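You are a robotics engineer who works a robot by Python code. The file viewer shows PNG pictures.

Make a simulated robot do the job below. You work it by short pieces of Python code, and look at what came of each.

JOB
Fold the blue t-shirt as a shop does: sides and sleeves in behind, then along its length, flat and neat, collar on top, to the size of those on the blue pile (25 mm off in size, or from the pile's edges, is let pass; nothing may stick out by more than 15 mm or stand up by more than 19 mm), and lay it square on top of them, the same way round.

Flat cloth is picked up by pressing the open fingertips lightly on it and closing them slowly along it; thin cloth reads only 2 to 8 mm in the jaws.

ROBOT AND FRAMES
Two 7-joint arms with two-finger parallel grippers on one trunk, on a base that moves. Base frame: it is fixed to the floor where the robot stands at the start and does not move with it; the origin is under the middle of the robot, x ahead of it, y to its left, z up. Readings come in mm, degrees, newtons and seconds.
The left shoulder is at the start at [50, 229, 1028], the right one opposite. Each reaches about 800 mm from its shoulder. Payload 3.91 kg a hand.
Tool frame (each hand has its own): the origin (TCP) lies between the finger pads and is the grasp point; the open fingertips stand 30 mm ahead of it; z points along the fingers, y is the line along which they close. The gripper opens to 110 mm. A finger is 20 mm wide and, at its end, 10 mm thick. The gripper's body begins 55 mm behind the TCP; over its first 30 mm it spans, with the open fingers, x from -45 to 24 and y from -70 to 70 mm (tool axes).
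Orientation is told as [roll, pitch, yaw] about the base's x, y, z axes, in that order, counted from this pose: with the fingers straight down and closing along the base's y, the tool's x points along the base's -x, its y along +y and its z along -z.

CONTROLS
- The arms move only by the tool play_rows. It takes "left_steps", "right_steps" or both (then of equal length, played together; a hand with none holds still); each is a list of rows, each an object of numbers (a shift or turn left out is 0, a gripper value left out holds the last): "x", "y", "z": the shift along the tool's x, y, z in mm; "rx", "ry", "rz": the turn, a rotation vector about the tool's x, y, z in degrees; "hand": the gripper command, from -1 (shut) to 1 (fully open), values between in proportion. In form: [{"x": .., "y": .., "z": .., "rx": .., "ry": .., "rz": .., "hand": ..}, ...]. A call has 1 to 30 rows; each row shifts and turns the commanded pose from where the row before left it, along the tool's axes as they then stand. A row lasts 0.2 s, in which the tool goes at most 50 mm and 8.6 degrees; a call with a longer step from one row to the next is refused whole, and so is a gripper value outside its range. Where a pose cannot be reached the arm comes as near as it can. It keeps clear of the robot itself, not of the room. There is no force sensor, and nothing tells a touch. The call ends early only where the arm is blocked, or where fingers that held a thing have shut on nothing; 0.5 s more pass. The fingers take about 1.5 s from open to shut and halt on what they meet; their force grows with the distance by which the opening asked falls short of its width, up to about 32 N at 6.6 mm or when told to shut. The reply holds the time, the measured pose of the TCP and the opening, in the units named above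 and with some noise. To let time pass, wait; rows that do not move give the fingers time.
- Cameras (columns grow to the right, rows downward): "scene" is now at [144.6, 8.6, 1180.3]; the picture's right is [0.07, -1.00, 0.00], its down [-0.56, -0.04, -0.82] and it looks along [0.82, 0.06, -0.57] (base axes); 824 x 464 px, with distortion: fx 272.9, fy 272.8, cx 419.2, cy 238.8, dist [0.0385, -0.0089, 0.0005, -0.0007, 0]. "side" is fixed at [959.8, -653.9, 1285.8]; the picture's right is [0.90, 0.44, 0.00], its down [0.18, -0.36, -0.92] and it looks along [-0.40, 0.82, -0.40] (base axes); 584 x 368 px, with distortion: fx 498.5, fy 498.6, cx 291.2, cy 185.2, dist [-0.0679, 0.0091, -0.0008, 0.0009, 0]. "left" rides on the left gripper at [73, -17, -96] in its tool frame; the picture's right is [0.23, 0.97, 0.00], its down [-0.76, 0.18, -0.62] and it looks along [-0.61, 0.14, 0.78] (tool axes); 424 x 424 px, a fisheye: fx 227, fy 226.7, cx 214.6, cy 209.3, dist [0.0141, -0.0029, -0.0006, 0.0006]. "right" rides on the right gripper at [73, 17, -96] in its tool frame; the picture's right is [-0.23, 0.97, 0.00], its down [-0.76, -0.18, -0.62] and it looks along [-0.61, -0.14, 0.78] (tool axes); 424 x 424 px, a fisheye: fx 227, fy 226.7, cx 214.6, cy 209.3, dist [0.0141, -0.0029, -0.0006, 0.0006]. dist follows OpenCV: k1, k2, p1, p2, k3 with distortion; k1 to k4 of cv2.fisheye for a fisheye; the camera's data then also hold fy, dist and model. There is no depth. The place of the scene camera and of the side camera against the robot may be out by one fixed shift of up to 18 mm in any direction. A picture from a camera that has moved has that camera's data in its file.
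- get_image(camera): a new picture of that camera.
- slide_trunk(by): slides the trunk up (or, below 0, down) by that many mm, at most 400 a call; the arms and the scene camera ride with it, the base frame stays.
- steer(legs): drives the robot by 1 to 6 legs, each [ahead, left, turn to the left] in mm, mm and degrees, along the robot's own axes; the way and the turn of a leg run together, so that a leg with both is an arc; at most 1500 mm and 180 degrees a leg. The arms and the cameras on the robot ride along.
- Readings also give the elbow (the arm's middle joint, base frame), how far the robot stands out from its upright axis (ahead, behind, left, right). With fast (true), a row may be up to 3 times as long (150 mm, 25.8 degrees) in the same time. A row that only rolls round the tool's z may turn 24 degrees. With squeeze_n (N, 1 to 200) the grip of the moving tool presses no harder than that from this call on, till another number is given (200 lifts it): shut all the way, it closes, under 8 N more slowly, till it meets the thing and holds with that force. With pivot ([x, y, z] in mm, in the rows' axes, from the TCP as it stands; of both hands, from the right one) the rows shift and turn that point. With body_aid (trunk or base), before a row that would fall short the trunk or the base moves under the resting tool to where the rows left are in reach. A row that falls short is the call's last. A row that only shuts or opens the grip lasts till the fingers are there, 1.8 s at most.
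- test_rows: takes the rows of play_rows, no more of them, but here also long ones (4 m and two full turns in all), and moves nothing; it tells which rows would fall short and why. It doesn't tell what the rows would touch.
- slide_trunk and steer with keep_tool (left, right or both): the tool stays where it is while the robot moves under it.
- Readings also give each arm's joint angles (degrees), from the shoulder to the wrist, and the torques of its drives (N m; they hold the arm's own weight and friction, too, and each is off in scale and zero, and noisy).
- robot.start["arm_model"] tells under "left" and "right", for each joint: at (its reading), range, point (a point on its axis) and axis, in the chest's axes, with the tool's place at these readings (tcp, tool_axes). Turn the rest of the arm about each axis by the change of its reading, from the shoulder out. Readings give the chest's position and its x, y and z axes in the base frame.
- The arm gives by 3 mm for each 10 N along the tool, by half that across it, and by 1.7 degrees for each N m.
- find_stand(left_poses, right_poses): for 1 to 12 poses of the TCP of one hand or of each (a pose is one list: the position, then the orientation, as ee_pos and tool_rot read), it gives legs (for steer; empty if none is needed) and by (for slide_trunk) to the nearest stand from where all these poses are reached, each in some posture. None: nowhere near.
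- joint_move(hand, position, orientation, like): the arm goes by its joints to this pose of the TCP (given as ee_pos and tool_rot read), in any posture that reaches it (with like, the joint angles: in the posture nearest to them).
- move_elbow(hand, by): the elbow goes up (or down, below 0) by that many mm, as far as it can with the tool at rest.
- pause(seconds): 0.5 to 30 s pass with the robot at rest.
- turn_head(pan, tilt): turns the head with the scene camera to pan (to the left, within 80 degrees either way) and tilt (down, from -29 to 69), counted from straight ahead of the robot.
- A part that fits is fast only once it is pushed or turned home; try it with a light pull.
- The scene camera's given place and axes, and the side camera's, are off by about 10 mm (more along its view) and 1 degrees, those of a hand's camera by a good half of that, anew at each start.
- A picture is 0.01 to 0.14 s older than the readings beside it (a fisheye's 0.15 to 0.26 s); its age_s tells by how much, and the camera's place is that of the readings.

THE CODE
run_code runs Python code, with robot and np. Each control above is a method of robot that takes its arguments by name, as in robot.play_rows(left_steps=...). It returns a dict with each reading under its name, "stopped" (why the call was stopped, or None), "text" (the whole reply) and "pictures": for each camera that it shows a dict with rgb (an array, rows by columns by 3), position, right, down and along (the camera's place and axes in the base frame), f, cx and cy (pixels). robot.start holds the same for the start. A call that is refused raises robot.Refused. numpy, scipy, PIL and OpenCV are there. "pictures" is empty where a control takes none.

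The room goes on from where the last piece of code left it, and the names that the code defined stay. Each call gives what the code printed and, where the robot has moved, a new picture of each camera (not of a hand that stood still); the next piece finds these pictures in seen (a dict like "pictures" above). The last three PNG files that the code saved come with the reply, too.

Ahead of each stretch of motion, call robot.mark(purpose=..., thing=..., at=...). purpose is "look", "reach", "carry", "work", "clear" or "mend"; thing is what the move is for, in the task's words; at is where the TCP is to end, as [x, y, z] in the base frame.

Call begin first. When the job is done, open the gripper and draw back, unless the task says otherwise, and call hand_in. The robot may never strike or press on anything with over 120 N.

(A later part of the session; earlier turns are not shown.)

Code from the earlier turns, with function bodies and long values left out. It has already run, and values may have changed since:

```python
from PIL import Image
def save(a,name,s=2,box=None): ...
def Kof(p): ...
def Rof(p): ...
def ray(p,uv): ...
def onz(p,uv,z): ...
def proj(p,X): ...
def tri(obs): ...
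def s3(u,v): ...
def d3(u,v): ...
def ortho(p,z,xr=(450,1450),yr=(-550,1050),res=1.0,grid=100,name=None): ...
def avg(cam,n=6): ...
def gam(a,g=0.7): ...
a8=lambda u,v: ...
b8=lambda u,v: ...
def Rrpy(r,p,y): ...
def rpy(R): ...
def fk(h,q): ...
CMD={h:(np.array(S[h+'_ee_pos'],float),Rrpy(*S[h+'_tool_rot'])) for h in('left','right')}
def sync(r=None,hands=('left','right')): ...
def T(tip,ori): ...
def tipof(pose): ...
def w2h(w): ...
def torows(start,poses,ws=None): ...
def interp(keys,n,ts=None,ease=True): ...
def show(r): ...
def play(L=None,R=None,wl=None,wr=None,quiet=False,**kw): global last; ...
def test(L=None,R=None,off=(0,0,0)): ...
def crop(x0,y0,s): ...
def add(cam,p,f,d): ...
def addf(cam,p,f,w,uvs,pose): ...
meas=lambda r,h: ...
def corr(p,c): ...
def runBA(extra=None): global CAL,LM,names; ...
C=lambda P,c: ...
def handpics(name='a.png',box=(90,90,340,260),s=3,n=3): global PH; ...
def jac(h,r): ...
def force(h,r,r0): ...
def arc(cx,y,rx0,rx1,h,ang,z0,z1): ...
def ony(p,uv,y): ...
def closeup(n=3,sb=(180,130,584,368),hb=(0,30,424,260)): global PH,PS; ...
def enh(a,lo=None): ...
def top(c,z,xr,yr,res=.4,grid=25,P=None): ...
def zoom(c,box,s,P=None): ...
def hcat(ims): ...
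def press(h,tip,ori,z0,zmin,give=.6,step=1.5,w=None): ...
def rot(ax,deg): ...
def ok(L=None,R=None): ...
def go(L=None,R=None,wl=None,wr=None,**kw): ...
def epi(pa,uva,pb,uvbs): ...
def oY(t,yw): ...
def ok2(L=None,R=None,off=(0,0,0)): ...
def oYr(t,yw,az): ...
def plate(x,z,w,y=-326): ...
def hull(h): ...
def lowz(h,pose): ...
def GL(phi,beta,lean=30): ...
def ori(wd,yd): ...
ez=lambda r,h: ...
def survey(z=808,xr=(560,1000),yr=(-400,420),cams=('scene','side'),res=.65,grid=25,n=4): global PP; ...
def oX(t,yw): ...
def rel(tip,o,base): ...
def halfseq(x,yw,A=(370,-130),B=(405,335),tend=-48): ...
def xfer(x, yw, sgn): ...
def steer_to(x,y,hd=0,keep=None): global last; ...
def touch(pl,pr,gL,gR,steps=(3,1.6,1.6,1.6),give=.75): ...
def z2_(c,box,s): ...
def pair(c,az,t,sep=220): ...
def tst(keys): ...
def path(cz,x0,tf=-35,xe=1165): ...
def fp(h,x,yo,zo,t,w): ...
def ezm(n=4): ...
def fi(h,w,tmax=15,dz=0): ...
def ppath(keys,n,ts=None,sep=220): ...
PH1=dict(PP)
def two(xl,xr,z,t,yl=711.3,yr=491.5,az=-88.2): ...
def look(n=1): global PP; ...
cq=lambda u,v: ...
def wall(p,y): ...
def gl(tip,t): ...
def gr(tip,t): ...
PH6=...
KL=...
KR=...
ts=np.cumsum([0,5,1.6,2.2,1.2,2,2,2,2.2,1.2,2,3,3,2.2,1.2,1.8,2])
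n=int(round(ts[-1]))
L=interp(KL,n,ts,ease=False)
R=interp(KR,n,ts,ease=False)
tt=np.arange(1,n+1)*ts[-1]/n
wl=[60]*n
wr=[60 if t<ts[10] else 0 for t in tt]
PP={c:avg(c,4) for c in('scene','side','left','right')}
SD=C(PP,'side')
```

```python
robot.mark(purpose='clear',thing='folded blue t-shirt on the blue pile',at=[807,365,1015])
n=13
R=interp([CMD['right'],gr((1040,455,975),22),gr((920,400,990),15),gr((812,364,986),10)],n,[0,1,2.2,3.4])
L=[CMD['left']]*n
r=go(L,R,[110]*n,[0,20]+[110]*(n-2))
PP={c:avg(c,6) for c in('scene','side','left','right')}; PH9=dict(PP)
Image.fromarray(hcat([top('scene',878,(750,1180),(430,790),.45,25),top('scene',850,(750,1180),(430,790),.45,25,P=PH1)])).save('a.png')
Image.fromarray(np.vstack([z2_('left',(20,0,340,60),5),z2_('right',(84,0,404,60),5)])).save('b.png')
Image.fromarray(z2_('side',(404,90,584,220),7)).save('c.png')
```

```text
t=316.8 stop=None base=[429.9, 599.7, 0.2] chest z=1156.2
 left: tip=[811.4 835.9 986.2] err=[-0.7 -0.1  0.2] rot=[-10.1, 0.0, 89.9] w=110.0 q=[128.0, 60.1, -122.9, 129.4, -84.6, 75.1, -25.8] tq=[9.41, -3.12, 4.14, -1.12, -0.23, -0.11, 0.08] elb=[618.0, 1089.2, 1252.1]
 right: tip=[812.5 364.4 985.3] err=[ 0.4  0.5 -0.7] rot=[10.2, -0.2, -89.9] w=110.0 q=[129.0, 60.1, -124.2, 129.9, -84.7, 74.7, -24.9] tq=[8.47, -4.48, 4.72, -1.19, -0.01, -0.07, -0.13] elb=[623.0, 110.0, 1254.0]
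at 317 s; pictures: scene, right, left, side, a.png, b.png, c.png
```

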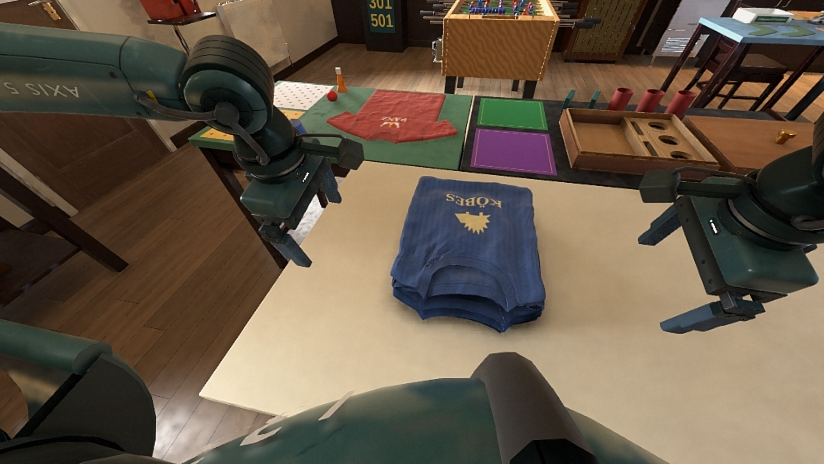

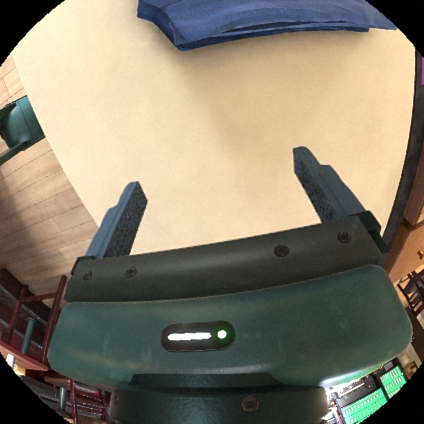

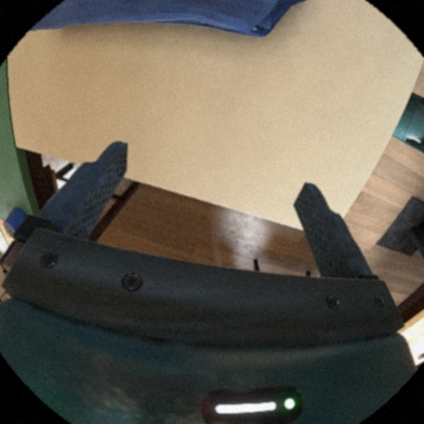

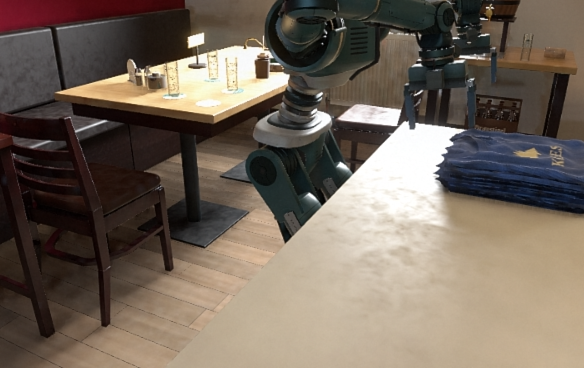

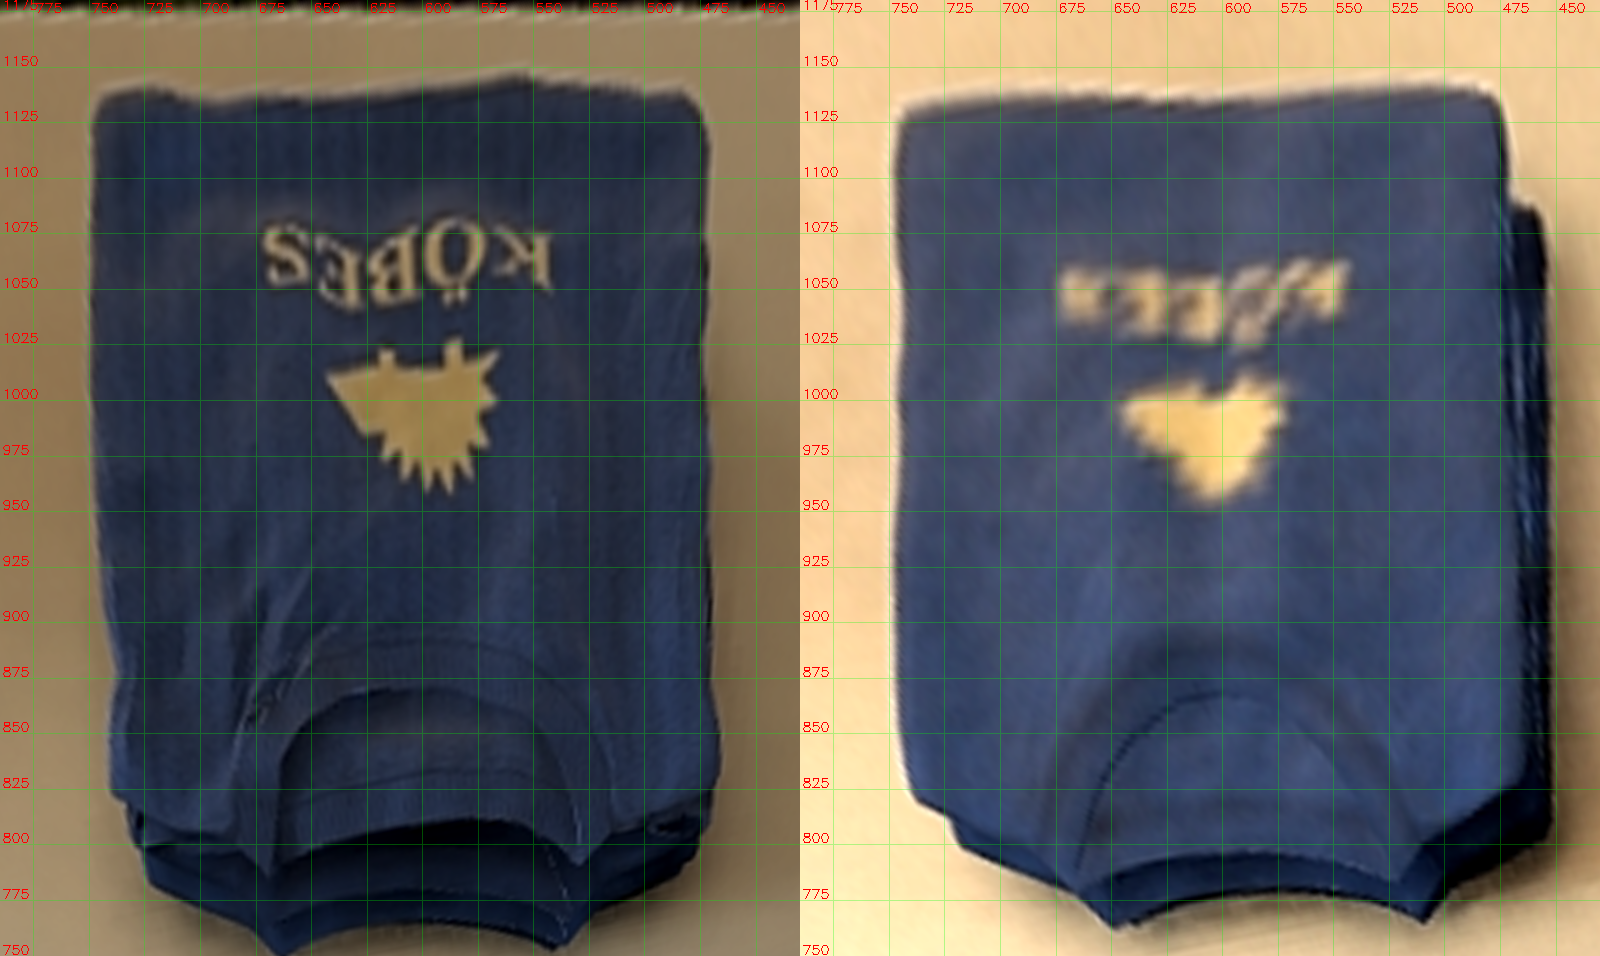

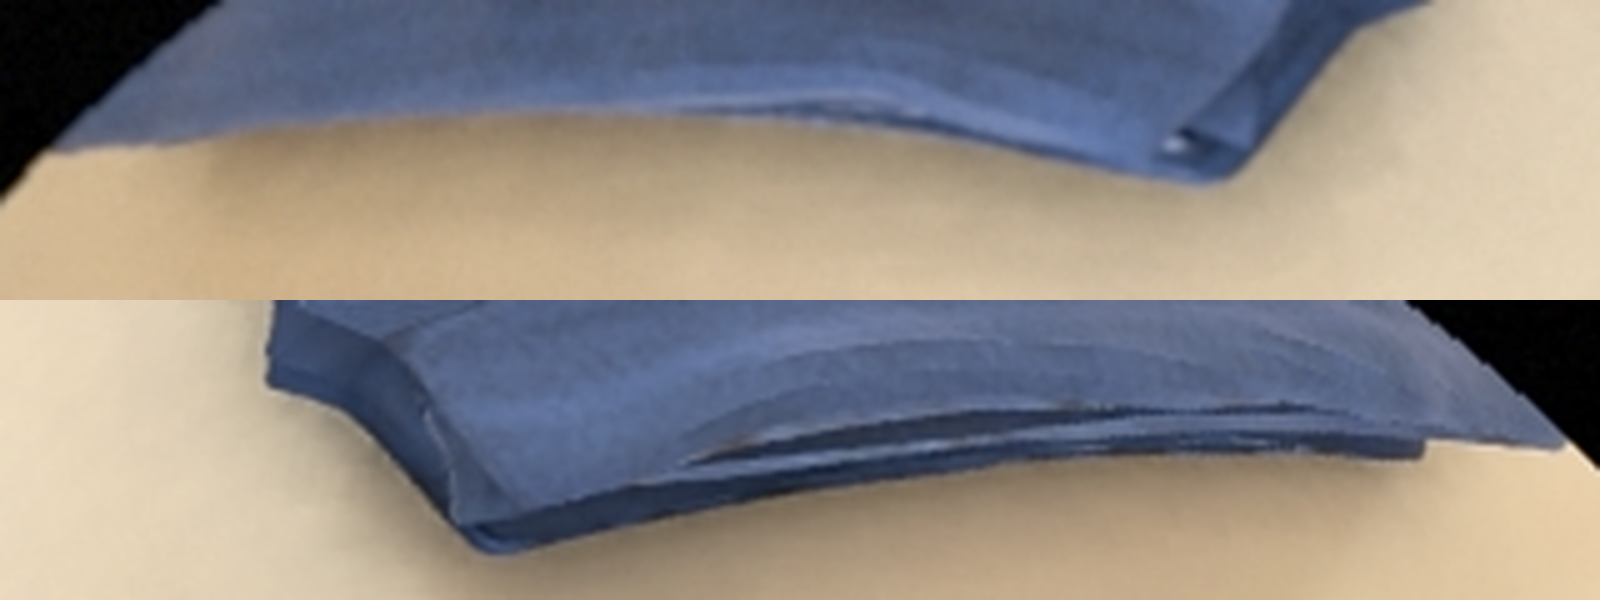

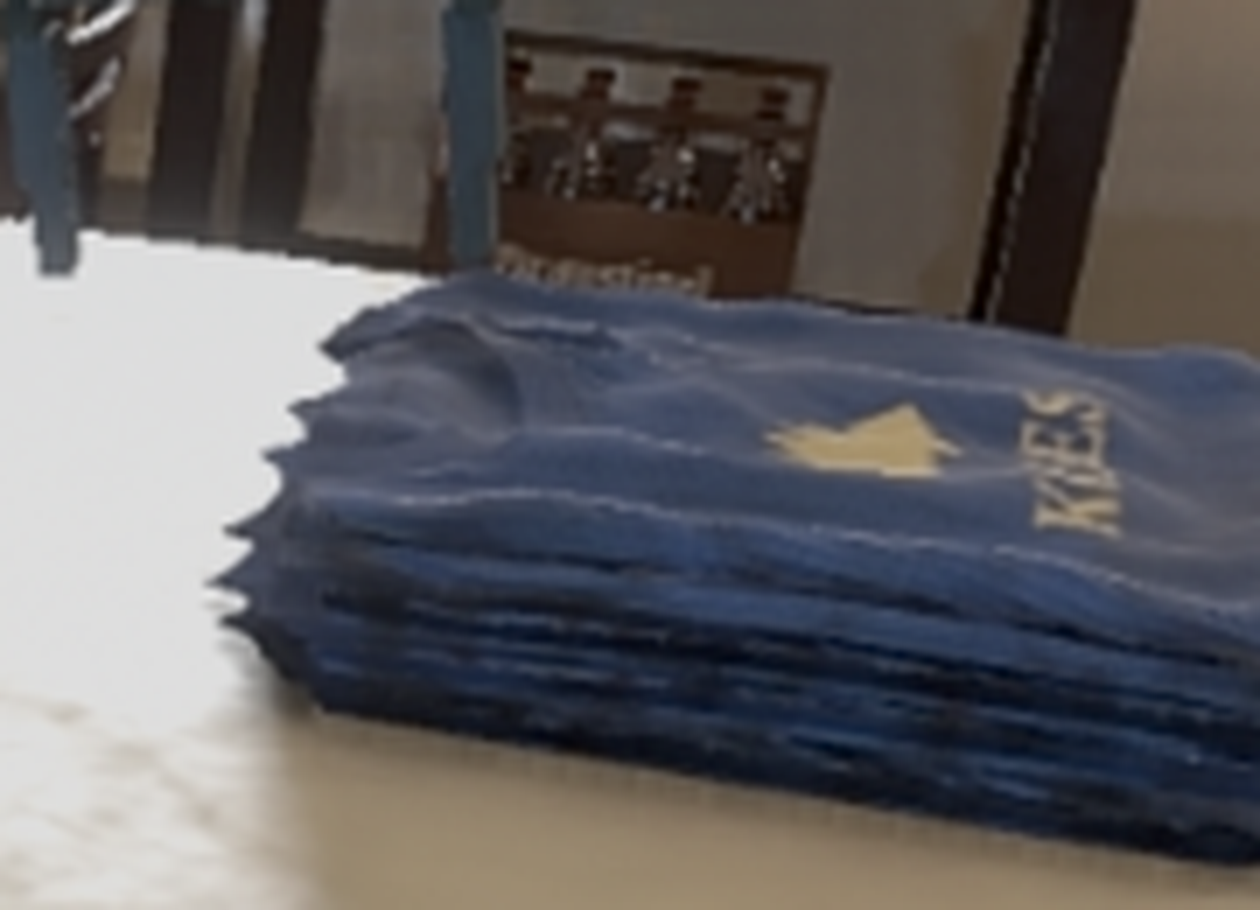

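Request:
hand_in()

```text
Handed in.
```

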